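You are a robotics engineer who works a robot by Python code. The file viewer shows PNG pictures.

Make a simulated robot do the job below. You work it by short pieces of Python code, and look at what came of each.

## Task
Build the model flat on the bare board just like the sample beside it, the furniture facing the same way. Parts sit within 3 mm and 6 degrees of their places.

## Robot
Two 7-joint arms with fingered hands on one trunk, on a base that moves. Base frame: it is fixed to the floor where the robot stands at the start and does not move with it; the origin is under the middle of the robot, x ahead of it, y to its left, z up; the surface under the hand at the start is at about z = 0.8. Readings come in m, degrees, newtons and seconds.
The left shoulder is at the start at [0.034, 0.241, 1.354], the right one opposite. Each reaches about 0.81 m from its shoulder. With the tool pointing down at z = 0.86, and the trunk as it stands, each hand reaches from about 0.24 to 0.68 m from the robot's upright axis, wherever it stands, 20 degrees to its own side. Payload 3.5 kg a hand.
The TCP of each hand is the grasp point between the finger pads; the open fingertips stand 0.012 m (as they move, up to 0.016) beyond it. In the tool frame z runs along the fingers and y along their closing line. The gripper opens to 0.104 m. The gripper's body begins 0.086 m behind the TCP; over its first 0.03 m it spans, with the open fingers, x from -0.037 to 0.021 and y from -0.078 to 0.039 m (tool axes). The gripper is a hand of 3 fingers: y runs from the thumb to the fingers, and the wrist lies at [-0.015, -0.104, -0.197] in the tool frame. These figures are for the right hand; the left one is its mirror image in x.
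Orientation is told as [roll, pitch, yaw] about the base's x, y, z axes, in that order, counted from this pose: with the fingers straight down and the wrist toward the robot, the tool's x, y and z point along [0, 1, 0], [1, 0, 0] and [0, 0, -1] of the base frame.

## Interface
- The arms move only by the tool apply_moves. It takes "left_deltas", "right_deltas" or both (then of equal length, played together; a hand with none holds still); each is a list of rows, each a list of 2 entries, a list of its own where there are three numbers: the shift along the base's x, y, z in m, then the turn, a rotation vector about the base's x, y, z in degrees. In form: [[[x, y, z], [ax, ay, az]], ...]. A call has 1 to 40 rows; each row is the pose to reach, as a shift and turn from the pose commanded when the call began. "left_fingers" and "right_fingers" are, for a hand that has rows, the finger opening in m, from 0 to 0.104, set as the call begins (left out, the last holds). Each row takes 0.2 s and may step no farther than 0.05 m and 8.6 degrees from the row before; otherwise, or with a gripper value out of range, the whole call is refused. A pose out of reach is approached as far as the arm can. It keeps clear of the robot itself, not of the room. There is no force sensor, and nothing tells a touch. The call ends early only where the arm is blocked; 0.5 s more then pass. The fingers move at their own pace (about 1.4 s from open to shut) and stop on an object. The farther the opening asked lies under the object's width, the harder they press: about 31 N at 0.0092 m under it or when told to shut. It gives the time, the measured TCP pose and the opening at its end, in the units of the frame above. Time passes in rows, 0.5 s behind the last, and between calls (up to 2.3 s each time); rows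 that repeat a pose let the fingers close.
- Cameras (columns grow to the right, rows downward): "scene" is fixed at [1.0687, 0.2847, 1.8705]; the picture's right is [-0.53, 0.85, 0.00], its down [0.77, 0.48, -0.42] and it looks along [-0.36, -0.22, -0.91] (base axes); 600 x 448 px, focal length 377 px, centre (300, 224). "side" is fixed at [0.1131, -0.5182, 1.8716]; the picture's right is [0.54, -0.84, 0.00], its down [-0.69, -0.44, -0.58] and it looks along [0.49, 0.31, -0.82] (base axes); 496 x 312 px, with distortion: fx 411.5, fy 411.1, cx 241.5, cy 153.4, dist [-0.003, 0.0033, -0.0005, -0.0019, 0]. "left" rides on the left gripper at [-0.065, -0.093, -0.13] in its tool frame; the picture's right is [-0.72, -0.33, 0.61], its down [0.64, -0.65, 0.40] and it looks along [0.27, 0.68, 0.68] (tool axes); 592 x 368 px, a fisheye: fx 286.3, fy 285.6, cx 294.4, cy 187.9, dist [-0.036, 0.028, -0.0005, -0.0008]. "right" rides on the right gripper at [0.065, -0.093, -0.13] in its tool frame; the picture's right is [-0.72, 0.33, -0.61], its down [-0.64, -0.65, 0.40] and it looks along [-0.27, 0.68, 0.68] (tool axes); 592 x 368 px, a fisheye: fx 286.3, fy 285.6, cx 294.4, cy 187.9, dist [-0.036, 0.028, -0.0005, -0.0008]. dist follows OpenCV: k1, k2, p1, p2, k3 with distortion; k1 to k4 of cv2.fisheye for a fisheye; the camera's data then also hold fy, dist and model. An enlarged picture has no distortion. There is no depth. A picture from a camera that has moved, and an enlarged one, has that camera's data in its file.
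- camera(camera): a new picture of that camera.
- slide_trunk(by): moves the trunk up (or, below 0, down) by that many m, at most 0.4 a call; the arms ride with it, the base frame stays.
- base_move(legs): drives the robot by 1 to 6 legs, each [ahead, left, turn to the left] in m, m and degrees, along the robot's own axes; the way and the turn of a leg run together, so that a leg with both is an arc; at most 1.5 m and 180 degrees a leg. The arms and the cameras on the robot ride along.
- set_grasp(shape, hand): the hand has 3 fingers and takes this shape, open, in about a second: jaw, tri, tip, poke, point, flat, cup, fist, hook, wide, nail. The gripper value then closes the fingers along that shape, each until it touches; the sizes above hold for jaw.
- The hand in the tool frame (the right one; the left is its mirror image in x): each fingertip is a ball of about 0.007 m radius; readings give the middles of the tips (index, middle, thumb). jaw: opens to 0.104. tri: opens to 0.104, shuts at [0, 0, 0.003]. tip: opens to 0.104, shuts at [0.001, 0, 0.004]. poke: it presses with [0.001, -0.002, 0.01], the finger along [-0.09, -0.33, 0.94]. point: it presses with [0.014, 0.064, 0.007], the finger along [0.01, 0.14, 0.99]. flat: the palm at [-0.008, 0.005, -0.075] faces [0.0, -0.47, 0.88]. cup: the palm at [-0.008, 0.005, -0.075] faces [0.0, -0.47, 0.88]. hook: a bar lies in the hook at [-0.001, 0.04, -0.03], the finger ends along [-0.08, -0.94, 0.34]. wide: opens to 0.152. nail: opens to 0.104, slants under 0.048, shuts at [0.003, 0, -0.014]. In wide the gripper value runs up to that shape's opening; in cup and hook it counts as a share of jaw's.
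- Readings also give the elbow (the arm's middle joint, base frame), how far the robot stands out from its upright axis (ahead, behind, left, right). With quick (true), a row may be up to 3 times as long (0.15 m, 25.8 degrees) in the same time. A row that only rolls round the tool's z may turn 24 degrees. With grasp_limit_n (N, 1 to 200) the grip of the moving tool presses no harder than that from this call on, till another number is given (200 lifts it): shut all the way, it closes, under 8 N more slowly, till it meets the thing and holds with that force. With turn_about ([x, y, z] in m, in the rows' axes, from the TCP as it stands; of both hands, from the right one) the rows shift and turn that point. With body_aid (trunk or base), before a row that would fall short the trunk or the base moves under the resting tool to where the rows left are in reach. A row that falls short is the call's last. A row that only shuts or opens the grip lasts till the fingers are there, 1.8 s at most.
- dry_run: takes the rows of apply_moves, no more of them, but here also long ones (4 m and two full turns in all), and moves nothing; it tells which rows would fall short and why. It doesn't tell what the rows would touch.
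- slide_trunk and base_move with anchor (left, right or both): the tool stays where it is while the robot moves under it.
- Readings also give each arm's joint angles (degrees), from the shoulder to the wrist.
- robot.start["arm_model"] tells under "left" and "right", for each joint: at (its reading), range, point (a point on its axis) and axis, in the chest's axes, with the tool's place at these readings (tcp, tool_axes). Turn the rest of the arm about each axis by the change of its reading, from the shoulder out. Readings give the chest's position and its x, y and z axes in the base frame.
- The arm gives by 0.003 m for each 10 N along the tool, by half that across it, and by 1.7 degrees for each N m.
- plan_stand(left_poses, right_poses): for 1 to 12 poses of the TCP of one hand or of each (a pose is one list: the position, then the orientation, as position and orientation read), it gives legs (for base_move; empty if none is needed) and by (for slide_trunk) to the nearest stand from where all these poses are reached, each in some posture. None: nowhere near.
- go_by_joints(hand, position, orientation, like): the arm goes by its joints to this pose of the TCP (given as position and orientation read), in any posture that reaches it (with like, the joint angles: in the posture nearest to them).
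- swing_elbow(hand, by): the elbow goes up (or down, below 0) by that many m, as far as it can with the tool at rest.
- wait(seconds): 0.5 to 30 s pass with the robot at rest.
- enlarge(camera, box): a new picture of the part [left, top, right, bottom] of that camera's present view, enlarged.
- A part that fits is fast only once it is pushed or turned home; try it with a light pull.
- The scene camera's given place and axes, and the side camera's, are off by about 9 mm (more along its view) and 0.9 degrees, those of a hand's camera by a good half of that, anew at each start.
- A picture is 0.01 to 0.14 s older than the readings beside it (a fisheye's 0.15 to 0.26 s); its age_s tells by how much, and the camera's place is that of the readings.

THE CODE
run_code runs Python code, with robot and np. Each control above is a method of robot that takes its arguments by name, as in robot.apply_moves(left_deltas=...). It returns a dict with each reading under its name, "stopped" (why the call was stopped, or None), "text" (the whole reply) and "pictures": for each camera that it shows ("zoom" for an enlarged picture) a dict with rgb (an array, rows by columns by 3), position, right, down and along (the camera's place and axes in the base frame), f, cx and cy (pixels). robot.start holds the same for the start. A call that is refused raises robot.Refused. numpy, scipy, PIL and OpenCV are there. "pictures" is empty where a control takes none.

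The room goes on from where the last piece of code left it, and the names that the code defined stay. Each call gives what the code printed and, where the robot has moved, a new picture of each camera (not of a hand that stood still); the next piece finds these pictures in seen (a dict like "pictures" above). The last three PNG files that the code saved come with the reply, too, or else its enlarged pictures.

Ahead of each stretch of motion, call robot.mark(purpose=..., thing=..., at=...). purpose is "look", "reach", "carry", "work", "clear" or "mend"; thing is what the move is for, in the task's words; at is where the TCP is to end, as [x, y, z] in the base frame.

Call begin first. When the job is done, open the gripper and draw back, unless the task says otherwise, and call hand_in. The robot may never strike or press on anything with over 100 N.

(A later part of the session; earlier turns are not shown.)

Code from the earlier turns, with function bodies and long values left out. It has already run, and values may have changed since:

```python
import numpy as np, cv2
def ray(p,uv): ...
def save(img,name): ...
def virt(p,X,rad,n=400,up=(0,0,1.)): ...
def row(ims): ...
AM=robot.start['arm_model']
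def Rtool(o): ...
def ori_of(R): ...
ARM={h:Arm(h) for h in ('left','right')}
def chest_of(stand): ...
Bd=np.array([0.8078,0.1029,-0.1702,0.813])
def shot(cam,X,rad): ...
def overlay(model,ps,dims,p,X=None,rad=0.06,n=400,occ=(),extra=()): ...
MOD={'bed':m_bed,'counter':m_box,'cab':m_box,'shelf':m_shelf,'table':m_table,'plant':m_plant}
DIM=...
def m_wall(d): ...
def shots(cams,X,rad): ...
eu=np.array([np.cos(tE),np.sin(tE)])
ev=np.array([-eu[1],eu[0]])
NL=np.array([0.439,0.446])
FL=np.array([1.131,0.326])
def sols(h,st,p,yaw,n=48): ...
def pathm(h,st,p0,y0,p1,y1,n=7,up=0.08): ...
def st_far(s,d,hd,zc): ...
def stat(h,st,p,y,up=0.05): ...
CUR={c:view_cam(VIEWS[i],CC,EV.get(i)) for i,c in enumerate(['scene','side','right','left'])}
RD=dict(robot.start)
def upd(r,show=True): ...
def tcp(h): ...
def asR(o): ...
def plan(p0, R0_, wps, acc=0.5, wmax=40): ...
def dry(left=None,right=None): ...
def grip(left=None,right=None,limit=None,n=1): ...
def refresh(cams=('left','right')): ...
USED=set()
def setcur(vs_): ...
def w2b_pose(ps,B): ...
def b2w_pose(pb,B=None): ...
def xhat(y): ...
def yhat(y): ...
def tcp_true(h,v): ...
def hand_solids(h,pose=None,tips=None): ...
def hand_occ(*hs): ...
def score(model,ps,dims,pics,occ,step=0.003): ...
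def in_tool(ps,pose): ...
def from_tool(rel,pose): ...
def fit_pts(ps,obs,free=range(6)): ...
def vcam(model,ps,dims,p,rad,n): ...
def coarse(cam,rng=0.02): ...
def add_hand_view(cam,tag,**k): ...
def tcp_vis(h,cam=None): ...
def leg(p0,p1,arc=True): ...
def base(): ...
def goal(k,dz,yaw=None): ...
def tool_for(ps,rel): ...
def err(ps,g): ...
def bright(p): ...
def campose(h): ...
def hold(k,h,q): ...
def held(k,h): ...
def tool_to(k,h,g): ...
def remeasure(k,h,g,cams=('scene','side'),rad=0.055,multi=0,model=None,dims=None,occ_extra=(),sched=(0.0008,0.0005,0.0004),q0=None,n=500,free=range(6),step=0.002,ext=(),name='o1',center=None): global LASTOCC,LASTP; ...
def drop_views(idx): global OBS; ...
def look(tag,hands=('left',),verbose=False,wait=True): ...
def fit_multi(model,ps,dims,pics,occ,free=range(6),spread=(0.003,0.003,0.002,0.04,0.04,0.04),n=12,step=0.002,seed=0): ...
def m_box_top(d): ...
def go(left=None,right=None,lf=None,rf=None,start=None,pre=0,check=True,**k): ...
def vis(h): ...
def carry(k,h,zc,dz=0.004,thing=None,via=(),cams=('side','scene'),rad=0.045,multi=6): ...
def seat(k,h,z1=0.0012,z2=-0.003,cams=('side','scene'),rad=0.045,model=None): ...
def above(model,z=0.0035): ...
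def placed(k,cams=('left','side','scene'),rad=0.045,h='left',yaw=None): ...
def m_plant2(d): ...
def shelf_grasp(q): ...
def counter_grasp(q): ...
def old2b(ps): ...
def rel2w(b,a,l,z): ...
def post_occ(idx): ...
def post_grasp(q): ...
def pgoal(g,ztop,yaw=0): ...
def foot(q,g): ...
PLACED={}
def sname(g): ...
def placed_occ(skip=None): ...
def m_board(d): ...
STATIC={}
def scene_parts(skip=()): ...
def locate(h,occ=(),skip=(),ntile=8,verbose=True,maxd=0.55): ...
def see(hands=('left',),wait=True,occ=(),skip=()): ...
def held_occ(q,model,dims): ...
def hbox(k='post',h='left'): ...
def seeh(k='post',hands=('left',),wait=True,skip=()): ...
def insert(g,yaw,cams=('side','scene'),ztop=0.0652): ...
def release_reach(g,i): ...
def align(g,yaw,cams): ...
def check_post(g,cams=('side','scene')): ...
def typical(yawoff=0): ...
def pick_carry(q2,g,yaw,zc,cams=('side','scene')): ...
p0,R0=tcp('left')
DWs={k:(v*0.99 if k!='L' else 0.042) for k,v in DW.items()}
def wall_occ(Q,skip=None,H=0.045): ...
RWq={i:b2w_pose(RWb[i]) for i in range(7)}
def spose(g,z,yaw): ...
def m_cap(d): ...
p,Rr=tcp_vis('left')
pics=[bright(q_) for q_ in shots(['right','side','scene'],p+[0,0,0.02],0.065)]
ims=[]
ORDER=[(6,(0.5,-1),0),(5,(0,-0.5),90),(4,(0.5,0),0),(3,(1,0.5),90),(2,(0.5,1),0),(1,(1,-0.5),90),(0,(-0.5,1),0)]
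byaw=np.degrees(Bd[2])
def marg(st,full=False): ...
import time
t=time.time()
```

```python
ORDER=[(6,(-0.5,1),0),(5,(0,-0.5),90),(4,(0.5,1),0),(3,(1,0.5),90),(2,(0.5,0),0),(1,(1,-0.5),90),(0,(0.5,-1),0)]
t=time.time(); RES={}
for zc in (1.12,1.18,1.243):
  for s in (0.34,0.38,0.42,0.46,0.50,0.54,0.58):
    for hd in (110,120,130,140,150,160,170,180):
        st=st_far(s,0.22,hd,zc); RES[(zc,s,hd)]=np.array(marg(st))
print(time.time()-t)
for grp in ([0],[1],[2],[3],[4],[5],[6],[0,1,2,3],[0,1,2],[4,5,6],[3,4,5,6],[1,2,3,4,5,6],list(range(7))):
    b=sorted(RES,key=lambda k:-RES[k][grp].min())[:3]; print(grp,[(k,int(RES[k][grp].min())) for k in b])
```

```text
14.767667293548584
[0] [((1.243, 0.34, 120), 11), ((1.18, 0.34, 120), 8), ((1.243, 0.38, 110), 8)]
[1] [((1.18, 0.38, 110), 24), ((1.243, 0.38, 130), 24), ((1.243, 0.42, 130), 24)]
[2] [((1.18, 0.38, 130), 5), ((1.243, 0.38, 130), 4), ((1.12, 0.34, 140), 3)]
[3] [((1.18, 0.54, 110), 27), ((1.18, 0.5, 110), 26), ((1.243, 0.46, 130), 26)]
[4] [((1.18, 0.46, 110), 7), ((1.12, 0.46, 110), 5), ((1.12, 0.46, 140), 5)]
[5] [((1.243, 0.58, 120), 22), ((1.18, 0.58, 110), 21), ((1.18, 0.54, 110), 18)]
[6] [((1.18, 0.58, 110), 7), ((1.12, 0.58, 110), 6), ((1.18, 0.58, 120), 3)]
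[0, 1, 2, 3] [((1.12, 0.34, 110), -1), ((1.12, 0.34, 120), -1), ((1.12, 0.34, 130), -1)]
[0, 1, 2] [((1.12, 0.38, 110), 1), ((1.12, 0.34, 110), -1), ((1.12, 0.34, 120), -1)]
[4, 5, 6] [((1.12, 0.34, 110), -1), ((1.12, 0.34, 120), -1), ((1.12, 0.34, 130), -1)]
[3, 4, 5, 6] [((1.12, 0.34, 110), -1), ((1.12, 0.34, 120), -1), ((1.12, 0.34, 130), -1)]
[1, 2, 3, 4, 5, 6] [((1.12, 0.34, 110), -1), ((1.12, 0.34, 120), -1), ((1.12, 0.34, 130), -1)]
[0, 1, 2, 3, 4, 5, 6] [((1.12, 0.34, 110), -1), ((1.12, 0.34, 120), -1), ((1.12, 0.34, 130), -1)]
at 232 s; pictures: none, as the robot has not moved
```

```python
print([ (j['range']) for j in AM['left']['joints']] if 'joints' in AM['left'] else AM['left'])
def solsR(h,st,p,R,n=48,flt=True):
    c,Rc=chest_of(st); r=ARM[h].ik(Rc.T@(np.array(p)-c),Rc.T@R,n)
    if r is None: return None
    Q,E,mg,W=r; mg=np.minimum(mg,Q[:,3]-15)
    ok=(np.hypot(E[:,0],E[:,1])>0.23)&((E@Rc.T+c)[:,2]>0.96)&(mg>0)
    if flt: ok&=(Q[:,5]<0)
    return (Q[ok],mg[ok]) if ok.any() else None
def bm(h,st,p,R,flt=True):
    s=solsR(h,st,p,R,flt=flt); 
    return (-1,None) if s is None else (int(s[1].max()),s[0][s[1].argmax()].round().astype(int).tolist())
for st in [st_far(0.44,0.22,131,1.243),st_far(0.50,0.22,170,1.243),st_far(0.58,0.22,170,1.243),st_far(0.6,0.22,200,1.243)]:
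  print(np.round(st,3))
  for h in ('left','right'):
    for g_ in [(-0.5,1),(0.5,1),(0.5,0),(0.5,-1)]:
        print(' ',h,g_,[bm(h,st,pgoal(g_,0.1)[:3],asR(y)) for y in (80,260)])
    print(' ',h,'rack',[[bm(h,st,RWq[i][:3]+[0,0,0.04],asR(y))[0] for i in range(7)] for y in (168,-12)])
```

```text
{'at': [18.0, -4.29, -23.76, 133.3, -13.36, -114.6, 15.38], 'range': [[-66.0, 170.0], [-23.0, 147.0], [-147.0, 147.0], [2.0, 144.0], [-164.0, 164.0], [-115.0, 115.0], [-172.0, 172.0]], 'point': [[0.02, 0.1735, 0.0], [0.02, 0.2405, 0.0], [0.0479, 0.2338, -0.0858], [0.1377, 0.2064, -0.2771], [0.1981, 0.1755, -0.2126], [0.2767, 0.1298, -0.0466], [0.3115, 0.1298, -0.0892]], 'axis': [[0.0, -1.0, 0.0], [0.9511, 0.0, 0.309], [-0.3081, 0.0747, 0.9484], [-0.4044, -0.9127, -0.0595], [-0.4154, 0.2412, -0.8771], [-0.2052, -0.9642, -0.168], [-0.6328, -0.0002, 0.7743]], 'slides': [False, False, False, False, False, False, False], 'tcp': [0.3889, 0.1148, -0.2396], 'tool_axes': [[-0.0002, 1.0, 0.0002], [0.9992, 0.0002, 0.0394], [0.0394, 0.0002, -0.9992]]}
[  1.273  -0.145 131.      1.243]
  left (-0.5, 1) [(-1, None), (24, [61, 4, -16, 40, 44, -73, -51])]
  left (0.5, 1) [(-1, None), (50, [79, 28, -93, 82, 80, -41, 0])]
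  left (0.5, 0) [(-1, None), (36, [34, 36, -34, 108, 59, -74, -14])]
  left (0.5, -1) [(6, [90, 34, -111, 102, 92, -105, -166]), (21, [6, 31, 5, 122, 60, -93, -32])]
  left rack [[-1, -1, -1, 27, 32, 33, 34], [44, 40, 39, 41, 35, 30, 27]]
  right (-0.5, 1) [(-1, None), (-1, None)]
  right (0.5, 1) [(-1, None), (-1, None)]
  right (0.5, 0) [(-1, None), (-1, None)]
  right (0.5, -1) [(-1, None), (-1, None)]
  right rack [[-1, -1, -1, -1, -1, -1, -1], [-1, -1, -1, -1, -1, -1, -1]]
[  1.263  -0.204 170.      1.243]
  left (-0.5, 1) [(-1, None), (-1, None)]
  left (0.5, 1) [(-1, None), (-1, None)]
  left (0.5, 0) [(-1, None), (-1, None)]
  left (0.5, -1) [(-1, None), (29, [77, 7, -90, 70, 99, -52, -39])]
  left rack [[-1, -1, -1, -1, 0, 22, 19], [24, 45, 59, 57, 48, 40, 32]]
  right (-0.5, 1) [(-1, None), (25, [89, 23, -115, 51, 74, -90, 126])]
  right (0.5, 1) [(43, [69, 64, -80, 78, 121, -68, -84]), (19, [99, 42, -124, 98, 73, -94, 152])]
  right (0.5, 0) [(51, [69, 56, -80, 92, 109, -58, -61]), (8, [94, 24, -116, 93, 80, -101, 164])]
  right (0.5, -1) [(49, [78, 40, -92, 95, 101, -48, -41]), (7, [106, -9, -138, 75, 112, -85, 164])]
  right rack [[-1, -1, -1, -1, -1, -1, -1], [-1, -1, -1, -1, -1, -1, -1]]
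[  1.249  -0.283 170.      1.243]
  left (-0.5, 1) [(-1, None), (-1, None)]
  left (0.5, 1) [(-1, None), (-1, None)]
  left (0.5, 0) [(-1, None), (-1, None)]
  left (0.5, -1) [(-1, None), (13, [76, -10, -88, 51, 99, -53, -42])]
  left rack [[-1, -1, -1, -1, 18, 12, 12], [42, 58, 57, 46, 36, 28, 20]]
  right (-0.5, 1) [(-1, None), (28, [87, 30, -110, 46, 67, -86, 116])]
  right (0.5, 1) [(36, [72, 64, -84, 62, 127, -77, -98]), (21, [96, 54, -118, 96, 64, -93, 140])]
  right (0.5, 0) [(47, [68, 62, -79, 85, 116, -64, -75]), (14, [97, 36, -121, 97, 76, -97, 157])]
  right (0.5, -1) [(49, [78, 50, -93, 95, 110, -50, -54]), (6, [108, 5, -138, 88, 103, -82, 165])]
  right rack [[-1, -1, -1, -1, -1, -1, -1], [-1, -1, -1, -1, -1, -1, -1]]
[  1.246  -0.303 200.      1.243]
  left (-0.5, 1) [(-1, None), (-1, None)]
  left (0.5, 1) [(-1, None), (-1, None)]
  left (0.5, 0) [(-1, None), (-1, None)]
  left (0.5, -1) [(-1, None), (-1, None)]
  left rack [[-1, -1, -1, -1, -1, -1, -1], [-1, -1, 17, 40, 49, 57, 46]]
  right (-0.5, 1) [(9, [81, 60, 134, 24, -94, -100, -140]), (33, [89, 10, 111, 86, -115, -39, 43])]
  right (0.5, 1) [(30, [100, 117, -117, 77, 130, -77, -107]), (26, [91, 4, 114, 118, -77, -31, -1])]
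  right (0.5, 0) [(32, [84, 114, -109, 104, 130, -54, -89]), (10, [107, -12, 131, 126, -108, -16, 38])]
  right (0.5, -1) [(24, [-37, 58, 34, 120, 92, -68, -51]), (-1, None)]
  right rack [[-1, -1, -1, -1, -1, -1, -1], [-1, -1, -1, -1, -1, -1, -1]]
at 232 s; pictures: none, as the robot has not moved
```

```python
t=time.time(); RES={}
PL=[(-0.5,1),(0.5,1),(0.5,0),(0.5,-1),(0,-0.5),(1,0.5),(1,-0.5)]
for zc in (1.16,1.243,1.30):
  for s in (0.32,0.36,0.40,0.44,0.48,0.52,0.56):
    for hd in (100,110,120,130,140,150,160,170):
        st=st_far(s,0.22,hd,zc)
        rk={y:[stat('left',st,RWq[i][:3]-[0,0,0.004],y,0.1) for i in range(7)] for y in (168,-12)}
        pl={k:[stat('left',st,pgoal(g_,0.059)[:3],(80 if j<4 else 170)+180*k,0.09) for j,g_ in enumerate(PL)] for k in (0,1)}
        RES[(zc,s,hd)]=(rk,pl)
print(time.time()-t)
def sc(k):
    rk,pl=RES[k]; return min(min(np.maximum(rk[168],rk[-12])),min(np.maximum(pl[0],pl[1])))
for k in sorted(RES,key=lambda k:-sc(k))[:14]: print(k,sc(k),RES[k])
```

```text
37.53816223144531
(1.16, 0.4, 140) 20 ({168: [-1, -1, -1, 9, 22, 25, 29], -12: [33, 42, 38, 38, 35, 32, 28]}, {0: [-1, -1, 1, -1, 13, 21, 26], 1: [20, 45, 34, 21, 24, 27, 5]})
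(1.243, 0.44, 130) 17 ({168: [-1, -1, -1, 22, 29, 30, 29], -12: [37, 44, 41, 37, 33, 31, 27]}, {0: [-1, -1, -1, 6, 23, 29, 35], 1: [19, 50, 31, 17, 22, 27, 6]})
(1.3, 0.52, 100) 16 ({168: [-1, -1, -1, 12, 19, 20, 3], -12: [31, 34, 29, 24, 24, 23, 22]}, {0: [-1, -1, 6, 16, 33, 40, 33], 1: [45, 43, 20, 8, 13, 20, 2]})
(1.16, 0.44, 130) 15 ({168: [-1, -1, 7, 21, 25, 29, 31], -12: [38, 38, 35, 32, 29, 24, 24]}, {0: [-1, -1, -1, 3, 16, 24, 29], 1: [33, 53, 29, 15, 20, 26, 4]})
(1.243, 0.52, 100) 15 ({168: [-1, -1, 16, 17, 13, 16, 23], -12: [30, 23, 21, 20, 19, 16, 13]}, {0: [-1, -1, 9, 15, 27, 35, 29], 1: [54, 39, 16, 3, 8, 19, -1]})
(1.3, 0.48, 110) 15 ({168: [-1, -1, -1, 14, 14, 13, 12], -12: [26, 36, 28, 28, 25, 24, 21]}, {0: [-1, -1, 4, 15, 33, 40, 35], 1: [40, 45, 22, 10, 15, 20, 3]})
(1.3, 0.56, 100) 15 ({168: [-1, -1, 13, 11, 8, 10, 18], -12: [31, 30, 27, 25, 21, 19, 16]}, {0: [-1, -1, 3, 15, 32, 37, 41], 1: [31, 53, 26, 10, 20, 22, 10]})
(1.243, 0.4, 130) 14 ({168: [-1, -1, -1, -1, 24, 26, 26], -12: [16, 34, 41, 37, 35, 33, 27]}, {0: [-1, -1, -1, 7, 25, 32, 36], 1: [36, 48, 26, 14, 16, 24, -1]})
(1.243, 0.52, 110) 14 ({168: [-1, -1, 14, 16, 17, 18, 22], -12: [37, 31, 30, 23, 22, 22, 16]}, {0: [-1, -1, 2, 14, 26, 33, 39], 1: [37, 51, 24, 8, 17, 23, 6]})
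(1.3, 0.44, 120) 14 ({168: [-1, -1, -1, -1, 19, 20, 18], -12: [15, 32, 39, 33, 31, 25, 23]}, {0: [-1, -1, 1, 11, 30, 36, 38], 1: [33, 48, 26, 14, 17, 24, 3]})
(1.16, 0.52, 100) 13 ({168: [-1, -1, 16, 23, 28, 31, 30], -12: [18, 16, 14, 14, 11, 10, 11]}, {0: [-1, 6, 6, 13, 22, 31, 27], 1: [59, 38, 14, 0, 6, 17, -1]})
(1.16, 0.52, 120) 13 ({168: [-1, 13, 21, 24, 28, 31, 35], -12: [37, 33, 30, 27, 23, 21, 14]}, {0: [-1, -1, -1, 5, 19, 23, 29], 1: [24, 53, 32, 13, 25, 25, 12]})
(1.243, 0.44, 110) 13 ({168: [-1, -1, -1, 4, 15, 10, 7], -12: [18, 31, 25, 22, 20, 19, 17]}, {0: [-1, -1, 11, 13, 28, 38, 25], 1: [60, 33, 13, 4, 4, 16, -1]})
(1.243, 0.48, 110) 13 ({168: [-1, -1, -1, 13, 12, 14, 15], -12: [36, 31, 25, 21, 20, 19, 20]}, {0: [-1, -1, 7, 13, 28, 36, 31], 1: [50, 41, 18, 5, 10, 21, -1]})
at 232 s; pictures: none, as the robot has not moved
```

```python
import types,dis
def gl_names(code):
    out={i.argval for i in dis.get_instructions(code) if i.opname=='LOAD_GLOBAL'}
    for c_ in code.co_consts:
        if isinstance(c_,types.CodeType): out|=gl_names(c_)
    return out
use={}
for n_,f_ in list(globals().items()):
    fs=[f_] if isinstance(f_,types.FunctionType) else ([v for v in vars(f_).values() if isinstance(v,types.FunctionType)] if isinstance(f_,type) and n_=='Arm' else [])
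    for ff in fs:
        if ff.__globals__ is globals():
            for x in gl_names(ff.__code__):
                if x in globals() and not callable(globals()[x]) and not isinstance(globals()[x],types.ModuleType): use.setdefault(x,[]).append(n_)
print(use); print(R0)
R0=np.array([[0,1,0],[1,0,0],[0,0,-1.]])
print(Rtool([0,0,0]), tcp('left'), RD['left_orientation'])
refresh(('left',)); locate('left',occ=(),verbose=False); print(tcp_vis('left'))
print(bm('left',(*base()[:2],base()[2],1.243),tcp('left')[0],tcp('left')[1]), RD['left_joint angles']); print(RD['left_fingertips'],RD['right_fingertips'])
```

```text
{'Z': ['zoom'], 'robot': ['zoom', 'zoom_at', 'zoom_pts', 'shots', 'dry', 'go', 'grip', 'refresh', 'grab_quads', 'look', 'carry', 'release_reach', 'pick_carry', 'insert', 'locate', 'see', 'seeh'], 'RES': ['sc'], 'CAM': ['zoom_at', 'shot', 'refresh', 'grab_quads', 'add_hand_view', 'coarse', 'locate'], 'R0': ['Rtool', 'ori_of'], 'AM': ['Arm'], 'ARM': ['reach', 'sols', 'solsR'], 'HS': ['board_quads', 'BA'], 'PITCH': ['board_quads', 'BA'], 'G': ['board_quads', 'quads_of'], 'MARK': ['board_quads', 'goal'], 'VIEWS': ['add_view', 'BA', 'add_hand_view', 'setcur', 'look'], 'MK': ['quads_of', 'BA'], 'CAMS': ['BA'], 'CC': ['BA', 'refresh', 'setcur', 'tcp_vis'], 'GEO': ['BA', 'grab_quads', 'coarse', 'scene_parts'], 'Bd': ['BA', 'grab_quads', 'b2w_pose', 'coarse', 'look', 'err', 'foot', 'check_post', 'scene_parts'], 'FREE': ['BA'], 'OBS': ['BA', 'add_hand_view', 'drop_views'], 'EV': ['BA', 'setcur', 'tcp_true', 'look'], 'CUR': ['calib', 'shot', 'refresh', 'grab_quads', 'setcur', 'coarse', 'tcp_vis', 'campose', 'locate'], 'VV': ['T'], 'EDG': ['bedges'], 'ev': ['st_far'], 'FL': ['st_far'], 'eu': ['st_far'], 'LOG': ['upd'], 'RD': ['upd', 'tcp', 'add_hand_view', 'hand_solids', 'base',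 'pick_carry'], 'USED': ['grab_quads', 'coarse', 'release_reach', 'scene_parts'], '_sph': ['hand_solids'], 'MOUNT': ['tcp_vis'], 'TYAW': ['goal'], 'LUT': ['bright'], 'RELC': ['hold', 'held'], 'DIM': ['remeasure', 'placed'], 'MOD': ['remeasure', 'placed'], 'yw': ['shelf_grasp', 'counter_grasp'], 'B_0': ['old2b'], 'RPb': ['post_occ', 'release_reach'], 'PLACED': ['placed_occ', 'check_post', 'release_reach'], 'STATIC': ['check_post', 'release_reach', 'scene_parts'], 'DP': ['check_post', 'release_reach', 'insert'], 'DPF': ['pick_carry', 'align'], 'Sd': ['spose'], 'ORDER': ['marg'], 'byaw': ['marg'], 'RWq': ['marg']}
[[-0.0734 -0.9972 -0.0114]
 [-0.9973  0.0732  0.0113]
 [-0.0105  0.0122 -0.9999]]
[[ 0.  1.  0.]
 [ 1.  0.  0.]
 [ 0.  0. -1.]] (array([ 0.7773, -0.0241,  0.8718]), array([[ 0.0172, -0.9998, -0.0047],
       [-0.9973, -0.0175,  0.0714],
       [-0.0715,  0.0035, -0.9974]])) [-4.1, -0.2, -179.0]
left located: scores [610, 610, 610, 610, 609, 602, 308] shift mm [ 0.58 -0.12  1.05] deg [-0.09  0.03  0.  ]
(array([ 0.7776, -0.0248,  0.8709]), array([[ 0.0159, -0.9999, -0.0019],
       [-0.9974, -0.016 ,  0.0709],
       [-0.0709,  0.0008, -0.9975]]))
(39, [3, 33, 13, 104, 22, -75, 27]) [-51.1, 112.1, 9.6, 108.2, 23.4, -34.5, 115.8]
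[[-0.0061, 0.0101, 0.0039], [0.0112, 0.0098, 0.0028], [-0.0002, -0.0095, 0.0026]] [[0.0053, 0.0344, 0.0047], [-0.0111, 0.0351, 0.0042], [0.0005, -0.0359, 0.0026]]
at 232 s; pictures: 1471_zoom.png, 1472_zoom.png, 1473_zoom.png
```

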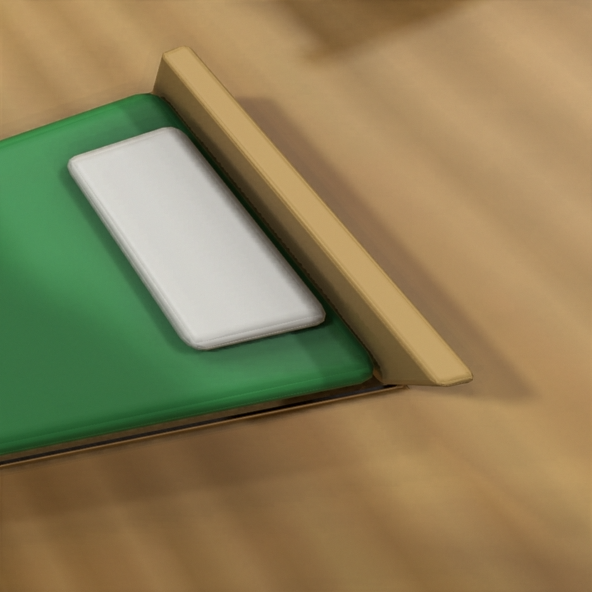

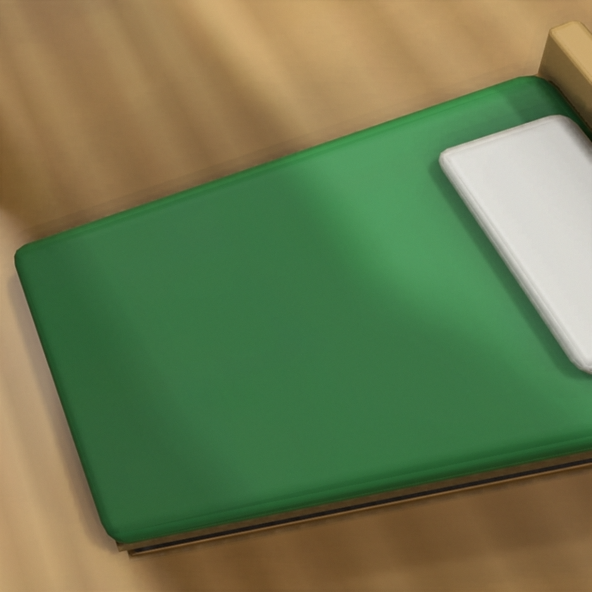

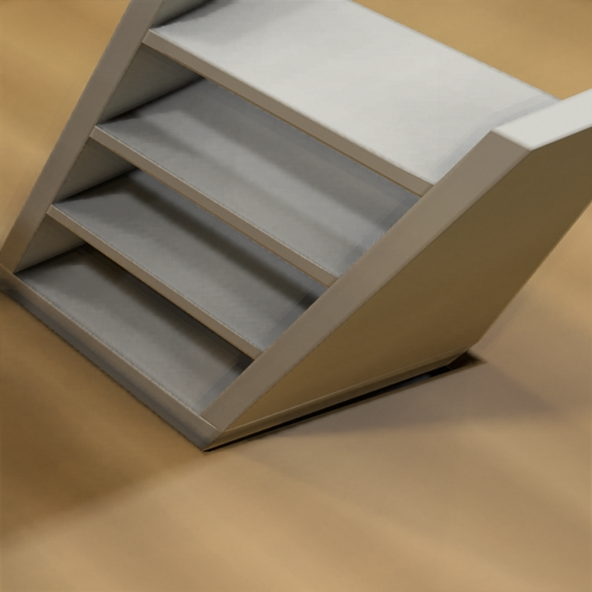

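```python
t=time.time(); RES={}
for zc in (1.20,1.243,1.28):
  for s in (0.40,0.42,0.44,0.46,0.48):
    for hd in (124,130,136,142,148):
        st=st_far(s,0.22,hd,zc); RES[(zc,s,hd)]=np.array(marg(st))
print(time.time()-t)
for k in sorted(RES,key=lambda k:-RES[k].min())[:10]: print(k,RES[k].min(),RES[k].tolist(),[x[2] for x in marg(st_far(k[1],0.22,k[2],k[0]),True)])
```

```text
17.74887180328369
(1.243, 0.46, 130) 12 [[26, 12], [32, 26], [36, 46], [37, 26], [41, 33], [43, 12], [40, 16]] [0, -1, -1, -1, 7, -1, 12]
(1.2, 0.46, 130) 11 [[26, 23], [29, 26], [33, 48], [37, 25], [38, 31], [39, 11], [42, 15]] [-1, -1, -1, -1, 5, -1, 10]
(1.243, 0.48, 124) 11 [[24, 23], [29, 24], [31, 52], [36, 26], [38, 30], [42, 11], [45, 13]] [-1, -1, -1, -1, 3, -1, 8]
(1.28, 0.44, 130) 11 [[28, 14], [32, 26], [38, 48], [42, 25], [41, 32], [38, 11], [34, 17]] [5, -1, 0, -1, 9, -1, 14]
(1.28, 0.48, 124) 11 [[26, 11], [29, 27], [33, 50], [39, 24], [41, 32], [42, 14], [40, 15]] [1, -1, -1, -1, 6, -1, 11]
(1.2, 0.44, 136) 10 [[28, 10], [33, 29], [36, 42], [36, 24], [38, 34], [43, 12], [43, 18]] [1, -1, -1, -1, 9, -1, 14]
(1.2, 0.48, 124) 10 [[21, 31], [28, 24], [31, 53], [33, 24], [36, 28], [39, 10], [40, 11]] [-1, -1, -1, -1, 2, -1, 7]
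(1.28, 0.46, 124) 10 [[25, 24], [30, 24], [35, 53], [39, 23], [43, 29], [44, 10], [39, 14]] [2, -1, -1, -1, 6, -1, 11]
(1.2, 0.4, 142) 9 [[32, 11], [36, 28], [35, 41], [39, 24], [43, 35], [42, 9], [31, 21]] [8, -1, 3, -1, 13, -1, 19]
(1.243, 0.42, 136) 9 [[31, 13], [34, 26], [38, 45], [39, 26], [42, 33], [39, 9], [34, 18]] [6, -1, 1, -1, 10, -1, 16]
at 232 s; pictures: none, as the robot has not moved
```

```python
def shoulder(st):
    c_,Rc=chest_of(st); return c_+Rc@np.array([0.02,0.2405,0])
def arcpts(st,p0,p1,n=9,k=1.0):
    S=shoulder(st)[:2]; a=np.array(p0[:2])-S; b=np.array(p1[:2])-S
    a0,a1=np.arctan2(a[1],a[0])%(2*np.pi),np.arctan2(b[1],b[0])%(2*np.pi); T_=np.linspace(0,1,n)
    r=np.linalg.norm(a)*(1-T_)+np.linalg.norm(b)*T_; an=a0*(1-T_)+a1*T_
    A=S+r[:,None]*np.c_[np.cos(an),np.sin(an)]; Ln=np.array(p0[:2])*(1-T_[:,None])+np.array(p1[:2])*T_[:,None]
    return Ln+(A-Ln)*k,T_
def wpm(st,W):
    prev=None
    for p_,y_ in W:
        s_=sols('left',st,p_,y_)
        if s_ is None: return -1
        Q_,m_=s_
        if prev is not None:
            Dq=np.abs(Q_[:,None]-prev[0][None]).max(-1); m_=np.minimum(m_,np.where(Dq<60,prev[1][None],-1).max(1))
        prev=(Q_,m_)
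    return int(prev[1].max())
def carrym(st,i,g_,wy,k):
    a=RWq[i][:3]-[0,0,0.004]; b=pgoal(g_,0.059)[:3]; yb=byaw+90+wy; P_,T_=arcpts(st,a,b,k=k)
    return wpm(st,[(a,168)]+[(np.r_[x,0.97],168+(yb-168)*t_) for x,t_ in zip(P_,T_)]+[(b,yb)])
for zc,s,d_,hd in [(1.243,0.46,0.22,130),(1.243,0.44,0.22,133),(1.243,0.46,0.25,128),(1.243,0.47,0.26,125),(1.2,0.46,0.26,128),(1.28,0.46,0.22,127)]:
    st=st_far(s,d_,hd,zc); print(zc,s,d_,hd,np.round(st[:2],3),shoulder(st).round(3),[[carrym(st,*o,k) for o in ORDER] for k in (0.5,1.0,1.4)],marg(st))
```

```text
1.243 0.46 0.22 130 [ 1.269 -0.165] [ 1.066 -0.296  1.242] [[12, 6, 21, 7, 22, 3, 16], [12, 21, 25, 26, 31, 13, 16], [12, 25, 26, 26, 31, 13, 16]] [(26, 12), (32, 26), (36, 46), (37, 26), (41, 33), (43, 12), (40, 16)]
1.243 0.44 0.22 133 [ 1.273 -0.145] [ 1.076 -0.287  1.242] [[13, 8, 23, 8, 24, 3, 17], [13, 22, 26, 26, 32, 11, 17], [9, 25, 26, 26, 32, 11, 17]] [(28, 13), (34, 27), (35, 45), (40, 26), (41, 33), (40, 11), (40, 17)]
1.243 0.46 0.25 128 [ 1.299 -0.17 ] [ 1.091 -0.294  1.242] [[-1, 11, 25, 11, 27, 6, 21], [-1, 24, 28, 25, 31, 13, 21], [-1, 24, 28, 25, 31, 13, 21]] [(30, -1), (33, 29), (37, 49), (39, 26), (42, 36), (43, 13), (38, 21)]
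1.243 0.47 0.26 125 [ 1.307 -0.181] [ 1.093 -0.295  1.242] [[-1, 11, 25, 11, 27, 6, 22], [-1, 25, 25, 25, 31, 13, 22], [-1, 25, 28, 25, 31, 13, 22]] [(30, -1), (31, 30), (36, 52), (38, 25), (43, 37), (45, 13), (37, 21)]
1.2 0.46 0.26 128 [ 1.309 -0.172] [ 1.101 -0.296  1.199] [[-1, 11, 23, 9, 27, 6, 22], [-1, 22, 23, 25, 28, 12, 22], [-1, 22, 23, 25, 28, 12, 22]] [(28, -1), (32, 28), (34, 51), (38, 27), (39, 37), (42, 12), (41, 22)]
1.28 0.46 0.22 127 [ 1.269 -0.165] [ 1.059 -0.285  1.279] [[13, 8, 22, 8, 23, 4, 16], [13, 22, 28, 24, 32, 13, 16], [11, 26, 28, 24, 32, 13, 16]] [(24, 13), (30, 27), (35, 49), (40, 25), (43, 32), (41, 12), (40, 16)]
at 232 s; pictures: none, as the robot has not moved
```

```python
ST=st_far(0.46,0.22,130,1.243)
P_=robot.camera(camera='side')['pictures']['side']; P_=dict(P_); 
for k_ in ('position','right','down','along'): P_[k_]=CUR['side'][k_]
for u_ in [(320,66),(380,100),(455,140),(330,20)]:
    d_=ray(P_,np.array(u_,float)); X_=P_['position']-d_*P_['position'][2]/d_[2]; print(u_,X_.round(2),'dist to stand',np.linalg.norm(X_[:2]-ST[:2]).round(2))
def w_of(st,f_,l_): 
    a=np.radians(st[2]); return np.array([st[0]+f_*np.cos(a)-l_*np.sin(a),st[1]+f_*np.sin(a)+l_*np.cos(a)])
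pr=np.r_[w_of(base(),0.428,-0.23),1.0]; yr=base()[2]+80; print(pr,yr)
pL,RL=tcp_vis('left')
print(dry(left=[(np.r_[pL[:2],0.905],RL,0.1,0.01),(np.r_[pL[:2]+[0.015,-0.03],0.95],185,0.15)],right=[(pr,yr,0.2)]))
print(leg(base(),list(ST[:3])))
print(bm('right',(*base()[:2],base()[2],1.243),pr,asR(yr)))
```

```text
(320, 66) [2.1  0.17 0.  ] dist to stand 0.9
(380, 100) [ 2.03 -0.28  0.  ] dist to stand 0.77
(455, 140) [ 1.97 -0.75  0.  ] dist to stand 0.92
(330, 20) [2.57 0.33 0.  ] dist to stand 1.39
[1.1138 0.589  1.    ] 231.9
9 rows: every row is in reach
left fingertips at the last pose, as now bent (base frame): [[0.783, -0.051, 0.944], [0.784, -0.068, 0.946], [0.803, -0.055, 0.946]]
right fingertips at the last pose, as now bent (base frame): [[1.095, 0.559, 0.995], [1.082, 0.569, 0.995], [1.134, 0.618, 0.996]]
{'stopped': None, 'text': 'every row is in reach\nleft fingertips at the last pose, as now bent (base frame): [[0.783, -0.051, 0.944], [0.784, -0.068, 0.946], [0.803, -0.055, 0.946]]\nright fingertips at the last pose, as now bent (base frame): [[1.095, 0.559, 0.995], [1.082, 0.569, 0.995], [1.134, 0.618, 0.996]]', 'every row is in reach': '', 'left fingertips at the last pose, as now bent (base frame)': [[0.783, -0.051, 0.944], [0.784, -0.068, 0.946], [0.803, -0.055, 0.946]], 'right fingertips at the last pose, as now bent (base frame)': [[1.095, 0.559, 0.995], [1.082, 0.569, 0.995], [1.134, 0.618, 0.996]], 'pictures': {}}
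[-0.1327, 0.3448, -21.9]
(41, [91, 62, -97, 102, 115, -55, -50])
at 232 s; pictures: scene, side
```

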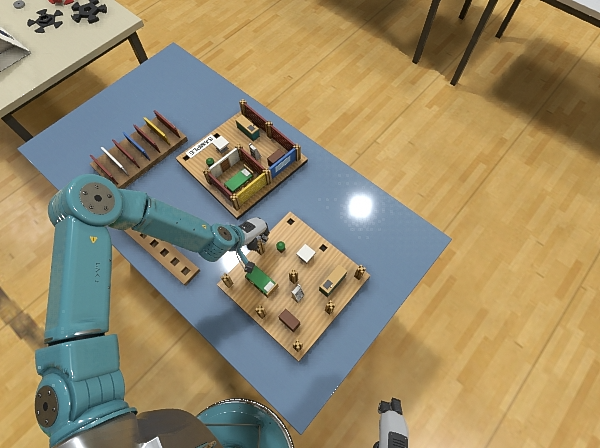

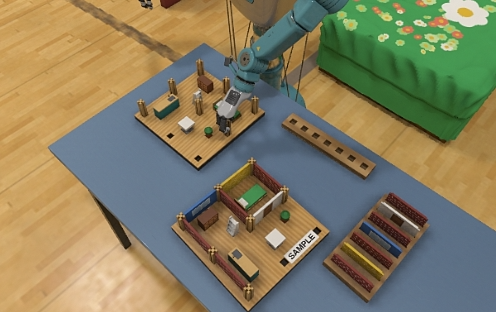

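```python
USED.add(sname((0,-1))); PLACED[(0,-1)]=pgoal((0,-1),0.0662)
pe=np.r_[pL[:2]+[0.015,-0.03],0.955]
robot.mark(purpose='clear',thing='post',at=pe.tolist())
grip(left=0.034)
go(left=[(np.r_[pL[:2],0.922],RL,0.10,0.012),(pe,185,0.15)],right=[(pr,yr,0.2)],start={'left':tcp_vis('left'),'right':tcp('right')})
robot.mark(purpose='reach',thing='wall',at=(RWq[6][:3]-[0,0,0.004]).tolist())
upd(robot.base_move(legs=[leg(base(),list(ST[:3]))]))
```

```text
t 233.8 stopped None base [1.3831, 0.1845, 151.9]
  left [0.7779, -0.0243, 0.8707] [-4.1, -0.1, -179.0] gap 0.0399 q [-51.5, 112.0, 9.8, 108.2, 23.2, -34.5, 116.0]
  right [1.0238, 0.445, 1.0021] [0.2, -0.1, -166.1] gap 0.0544 q [73.6, 38.1, -73.3, 120.4, 54.0, -70.9, 38.4]
9 rows
t 236.1 stopped None base [1.3829, 0.1845, 151.9]
  left [0.7937, -0.0547, 0.9547] [-0.1, 0.0, -174.8] gap 0.0336 q [-19.1, 119.0, -15.8, 119.0, 37.7, -37.5, 109.4]
  right [1.1136, 0.5907, 1.0008] [0.1, 0.0, -128.3] gap 0.0542 q [69.5, 63.6, -66.3, 107.9, 103.5, -65.0, -42.7]
t 238.6 stopped None base [1.2724, -0.1631, 130.2]
  left [0.6347, -0.1646, 0.9544] [0.0, 0.2, 163.4] gap 0.0336 q [-19.1, 119.0, -15.8, 119.0, 37.7, -37.5, 109.4]
  right [1.171, 0.3146, 0.9998] [0.2, 0.2, -150.4] gap 0.0542 q [69.5, 63.6, -66.3, 108.0, 103.4, -64.9, -42.6]
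at 239 s; pictures: scene, right, left, side
```

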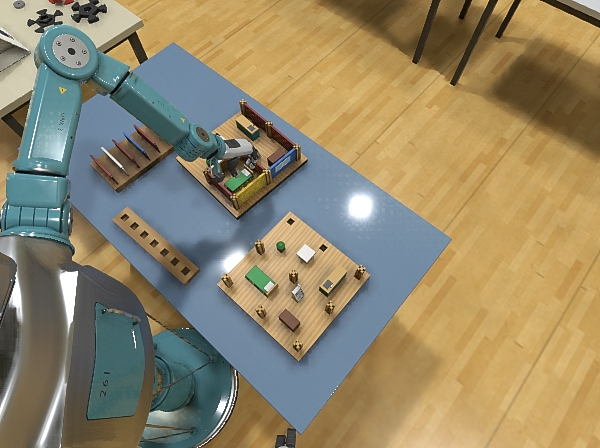

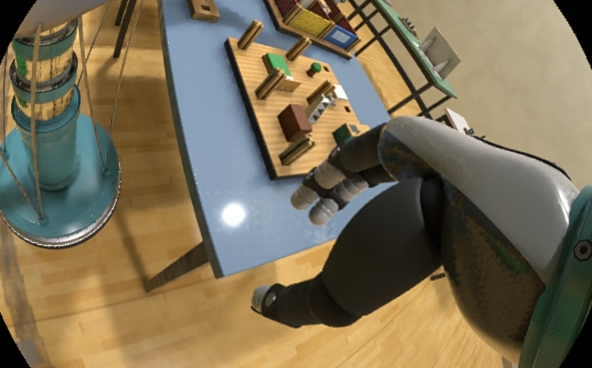

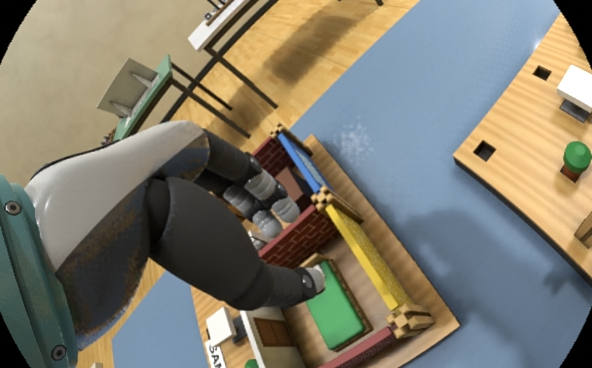

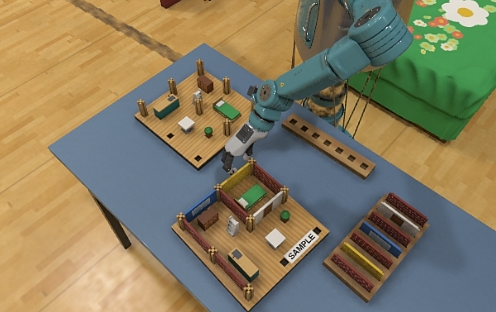

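```python
upd(robot.wait(seconds=0.5),False); refresh(('left','right'))
locate('right',verbose=False)
ims=[]
for g_ in [(0,-1),(1,-1),(1,0),(0,0),(-1,1),(0,1),(1,1)]:
    im=check_post(g_,('side','scene','right')); 
    if g_ in [(0,-1),(1,0)]: ims.append(row(im))
save(np.concatenate(ims,0),'o1')
locate('left',verbose=False); print(tcp_vis('left')[0],tcp('left')[0])
```

```text
right located: scores [569, 567, 566, 332, 247, 227, 214] shift mm [-0.21  0.99 -0.31] deg [-0.02 -0.22 -0.06]
scores [472, 471, 471, 471, 471, 470]
pose [ 0.7803 -0.0239  0.8896] [  0.     0.   -10.28] {} | ['side 296/308 0.08', 'scene 297/317 0.08', 'right 265/279 0.10'] sd [0.04 0.04 0.07 0.14]
post (0, -1) off (a,b,z) mm [-0.01  0.01 -0.25] turn deg [ 0.    0.   -0.14]
scores [336, 336, 336, 336, 336, 118]
pose [ 0.9083 -0.0468  0.8899] [  0.     0.   -10.23] {} | ['side 21/32 0.13', 'scene 313/320 0.05', 'right 266/281 0.08'] sd [0.04 0.06 0.07 0.17]
post (1, -1) off (a,b,z) mm [ 0.03  0.03 -0.02] turn deg [ 0.    0.   -0.09]
scores [496, 496, 496, 496, 496, 305]
pose [0.9312 0.081  0.8899] [  0.     0.   -11.64] {} | ['side 296/307 0.08', 'scene 323/330 0.07', 'right 268/282 0.07'] sd [0.04 0.04 0.06 0.14]
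post (1, 0) off (a,b,z) mm [ 0.04 -0.09  0.  ] turn deg [ 0.   0.  -1.5]
scores [448, 448, 448, 448, 448, 446]
pose [0.8034 0.1038 0.8897] [  0.     0.   -10.93] {} | ['side 290/307 0.08', 'scene 321/326 0.07', 'right 215/281 0.10'] sd [0.04 0.03 0.08 0.15]
post (0, 0) off (a,b,z) mm [ 0.19 -0.18 -0.17] turn deg [ 0.    0.   -0.78]
scores [348, 348, 348, 348, 348, 205]
pose [0.6983 0.2548 0.8899] [  0.     0.   -10.17] {} | ['side 297/306 0.06', 'scene 308/320 0.05', 'right 0/0 -1.00'] sd [0.04 0.03 0.09 0.17]
post (-1, 1) off (a,b,z) mm [ 0.1  -0.03 -0.01] turn deg [ 0.    0.   -0.03]
scores [351, 351, 351, 351, 351, 190]
pose [0.8263 0.232  0.8899] [ 0.    0.   -9.98] {} | ['side 293/306 0.07', 'scene 323/330 0.05', 'right 10/31 0.16'] sd [0.05 0.03 0.09 0.16]
post (0, 1) off (a,b,z) mm [0.14 0.04 0.04] turn deg [0.   0.   0.17]
scores [365, 365, 364, 364, 364, 364]
pose [0.9543 0.209  0.8899] [  0.     0.   -10.01] {} | ['side 293/306 0.07', 'scene 90/360 0.13', 'right 280/293 0.05'] sd [0.05 0.03 0.07 0.17]
post (1, 1) off (a,b,z) mm [ 0.17 -0.07  0.04] turn deg [0.   0.   0.14]
left located: scores [364, 363, 349, 291, 291, 194, 191] shift mm [-0.56 -1.06  0.13] deg [-0.08  0.13 -0.03]
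[ 0.634  -0.1665  0.9535] [ 0.6341 -0.166   0.9548]
at 239 s; pictures: scene, side, o1.png
```

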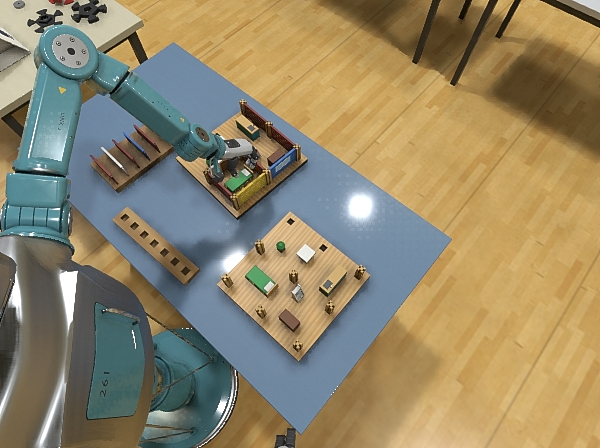

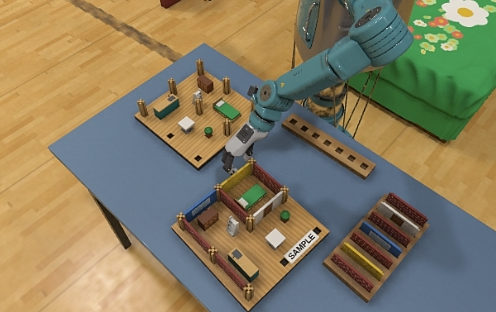

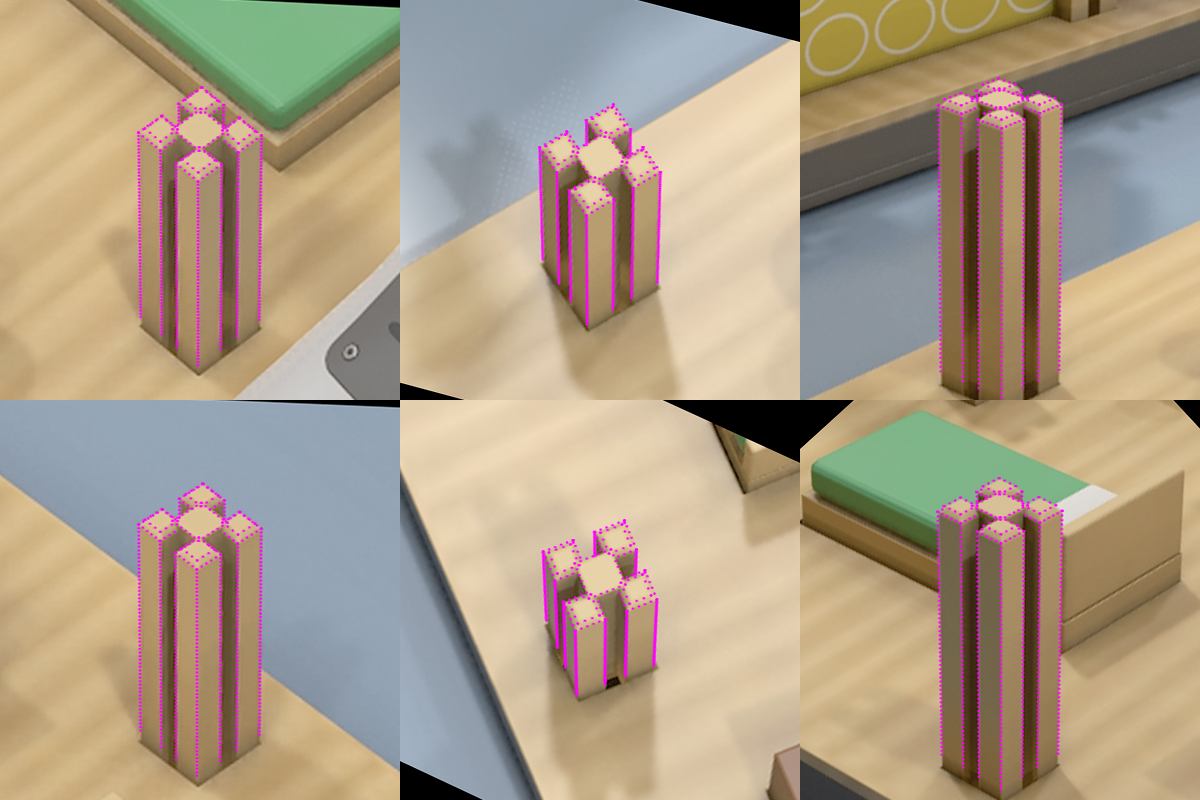

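```python
MOD['wall']=m_wall; DWF=DWs|{'L':0.063,'foot':1}; DIM['wall']=DWF
ST=(*base()[:2],base()[2],1.243)
def wall_grasp(q_,off=0.0):
    y_=np.degrees(q_[5])+90
    return q_[:3]+np.array([0,0,-0.0045])+0.0006*yhat(y_)+off*xhat(y_),y_
def reach_way(p_,y0_,gt_,y1_,zc_,k=0.8,sp=0.28):
    P_,T_=arcpts(ST,p_,gt_,n=6,k=k)
    W_=[(np.r_[x,zc_],y0_+(y1_-y0_)*t_,sp,0.03) for x,t_ in zip(P_[1:-1],T_[1:-1])]
    d_=P_[-2]-P_[-1]; d_/=np.linalg.norm(d_)
    W_+=[(np.r_[P_[-1]+0.02*d_,0.915],y1_,sp*0.8,0.012),(gt_+[0,0,0.026],y1_,0.08)]
    return W_
gt,yw_=wall_grasp(RWq[6]); print(gt,yw_)
Wy=reach_way(tcp_vis('left')[0],163.4,gt,yw_,0.94)
robot.mark(purpose='reach',thing='brick wall',at=gt.tolist())
go(Wy,lf=0.018,start=vis('left'))
```

```text
[ 0.8136 -0.6012  0.8655] 167.8847305088464
16 rows
t 242.8 stopped None base [1.2718, -0.1648, 130.0]
  left [0.8135, -0.6007, 0.8927] [-0.2, 0.1, 167.8] gap 0.0171 q [73.2, 146.6, -133.5, 100.2, 18.6, 15.7, 68.0]
  right [1.171, 0.3135, 0.9994] [0.1, 0.2, -150.3] gap 0.0542 q [69.6, 63.6, -66.2, 108.1, 103.4, -65.0, -42.5]
at 243 s; pictures: scene, left, side
```

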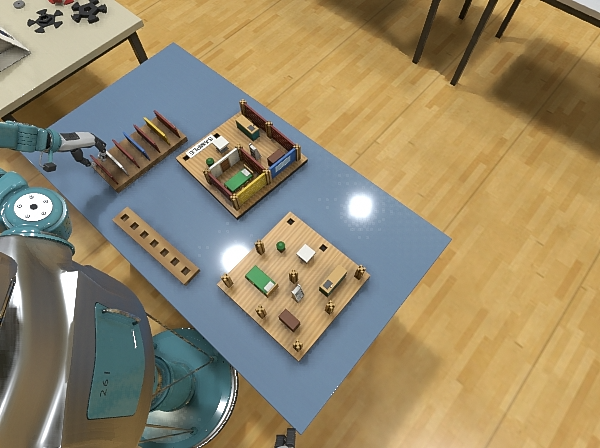

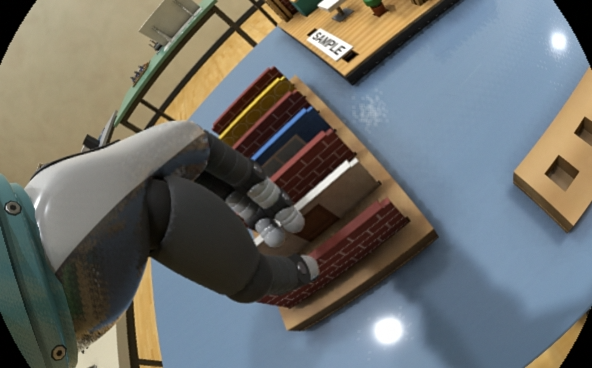

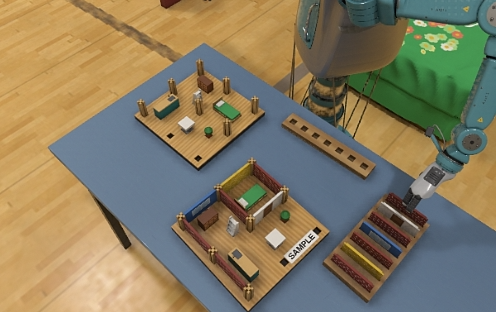

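```python
def rack_static(left_):
    for j in range(7):
        STATIC.pop(('rw',j),None)
        if j in left_: STATIC[('rw',j)]=(m_wall,DWs,w2b_pose(RWq[j],Bd))
rack_static(range(7))
upd(robot.wait(seconds=0.5),False); refresh(('left',)); locate('left',verbose=False)
print(tcp_vis('left')[0],ori_of(tcp_vis('left')[1]),tcp('left')[0],gt, RD['left_elbow'])
P_=bright(shot('left',RWq[6][:3],0.085))
save(overlay(m_wall,RWq[6],DWs,P_,rad=0.085,n=700,occ=hand_occ('left')),'o1')
s_=solsR('left',ST,tcp('left')[0],tcp('left')[1],flt=False); print(np.c_[s_[0],s_[1]].round().astype(int)[::2])
def carry_way(gt_,y0_,pe_,y1_,zc_=0.975,k=1.0,sp=0.28):
    P_,T_=arcpts(ST,gt_,pe_,n=8,k=k)
    W_=[(gt_+[0,0,0.024],y0_,0.07,0.002),(np.r_[gt_[:2],0.955],y0_,0.16,0.02)]
    W_+=[(np.r_[x,zc_],y0_+(y1_-y0_)*min(1,t_*1.08),sp,0.03) for x,t_ in zip(P_[1:-1],T_[1:-1])]
    d_=P_[-2]-P_[-1]; d_/=np.linalg.norm(d_)
    W_+=[(np.r_[P_[-1]+0.015*d_,zc_-0.004],y1_,sp*0.7,0.008),(pe_,y1_,0.06)]
    return W_
pe=pgoal((-0.5,1),0.0662+0.063+0.005-0.0045)[:3]
dry(left=[(gt,yw_,0.06)]+carry_way(gt,yw_,pe,79.85)+[(pe-[0,0,0.071],79.85,0.2)]);
```

```text
left located: scores [298, 298, 298, 298, 298, 298, 298] shift mm [ 1.41 -0.23  0.04] deg [-0.1   0.04  0.04]
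[ 0.8136 -0.6007  0.8913] [ -0.1927   0.1734 167.7215] [ 0.8137 -0.6009  0.8927] [ 0.8136 -0.6012  0.8655] [1.0582, -0.5721, 1.3169]
[[  57   58  135  103  -42 -106 -131    9]
 [  44   50  136  103  -30 -113 -120    2]
 [  -4   18  118  103   36 -110  -62    5]
 [ -15   13  111  103   47 -102  -53   13]
 [ -26   10  103  103   57  -92  -46   23]
 [ -37    8   95  103   66  -81  -40   29]
 [ -49    8   87  103   73  -70  -35   17]
 [ -60   10   79  103   81  -58  -32    6]
 [ 160   73   73  103  -73  -70 -153   10]
 [ 120   74  101  103  -66  -81 -148   24]
 [  87   69  123  103  -57  -92 -143   23]
 [  65   62  133  103  -47 -102 -135   13]
 [  50   54  136  103  144  110   54    5]
 [   1   21  121  103 -150  113  112    2]
 [  -9   16  114  103 -138  106  123    9]
 [ -20   12  107  103 -128   97  131   18]
 [ -32    9   99  103 -118   87  138   28]
 [ -43    8   91  103 -110   76  143   23]
 [ -54    9   83  103 -103   64  146   12]
 [ -66   11   75  103  -95   52  149    0]
 [ 140   74   87  103  110   76   29   30]
 [ 102   72  114  103  119   87   34   28]
 [  75   66  129  103  128   97   41   18]
 [  67  144 -132  103 -148  -13 -122    3]
 [  56  136 -135  103 -114  -22 -149   11]
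 [  44  128 -136  103  -99  -34 -156   11]
 [  30  120 -134  103  -89  -46 -157   13]
 [  10  112 -126  103  -81  -58 -156   16]
 [ -20  107 -107  103  -73  -70 -153   19]
 [ -60  106  -79  103  -66  -81 -148    6]
 [  62  140 -134  103   53   17   40    7]
 [  51  132 -136  103   75   28   26   11]
 [  38  124 -136  103   87   40   23   11]
 [  21  116 -131  103   95   52   23   16]
 [  -3  109 -118  103  103   64   26   29]
 [ -40  106  -93  103  110   76   29   26]]
36 rows: left hand would fall short: row 26, 27, 28, 29, 30, 31, 32, 33, 34, 35, 36 (row 26: joint 1, 2 at its end (1 is at the shoulder); short by 0.011 m and 1.0 degrees; another posture of the arm reaches the last pose; with body_aid the robot looks for a place from which the rows are in reach)
left fingertips at the last pose, as now bent (base frame): [[0.771, 0.259, 0.878], [0.754, 0.262, 0.878], [0.759, 0.227, 0.879]]
at 243 s; pictures: scene, side, o1.png
```

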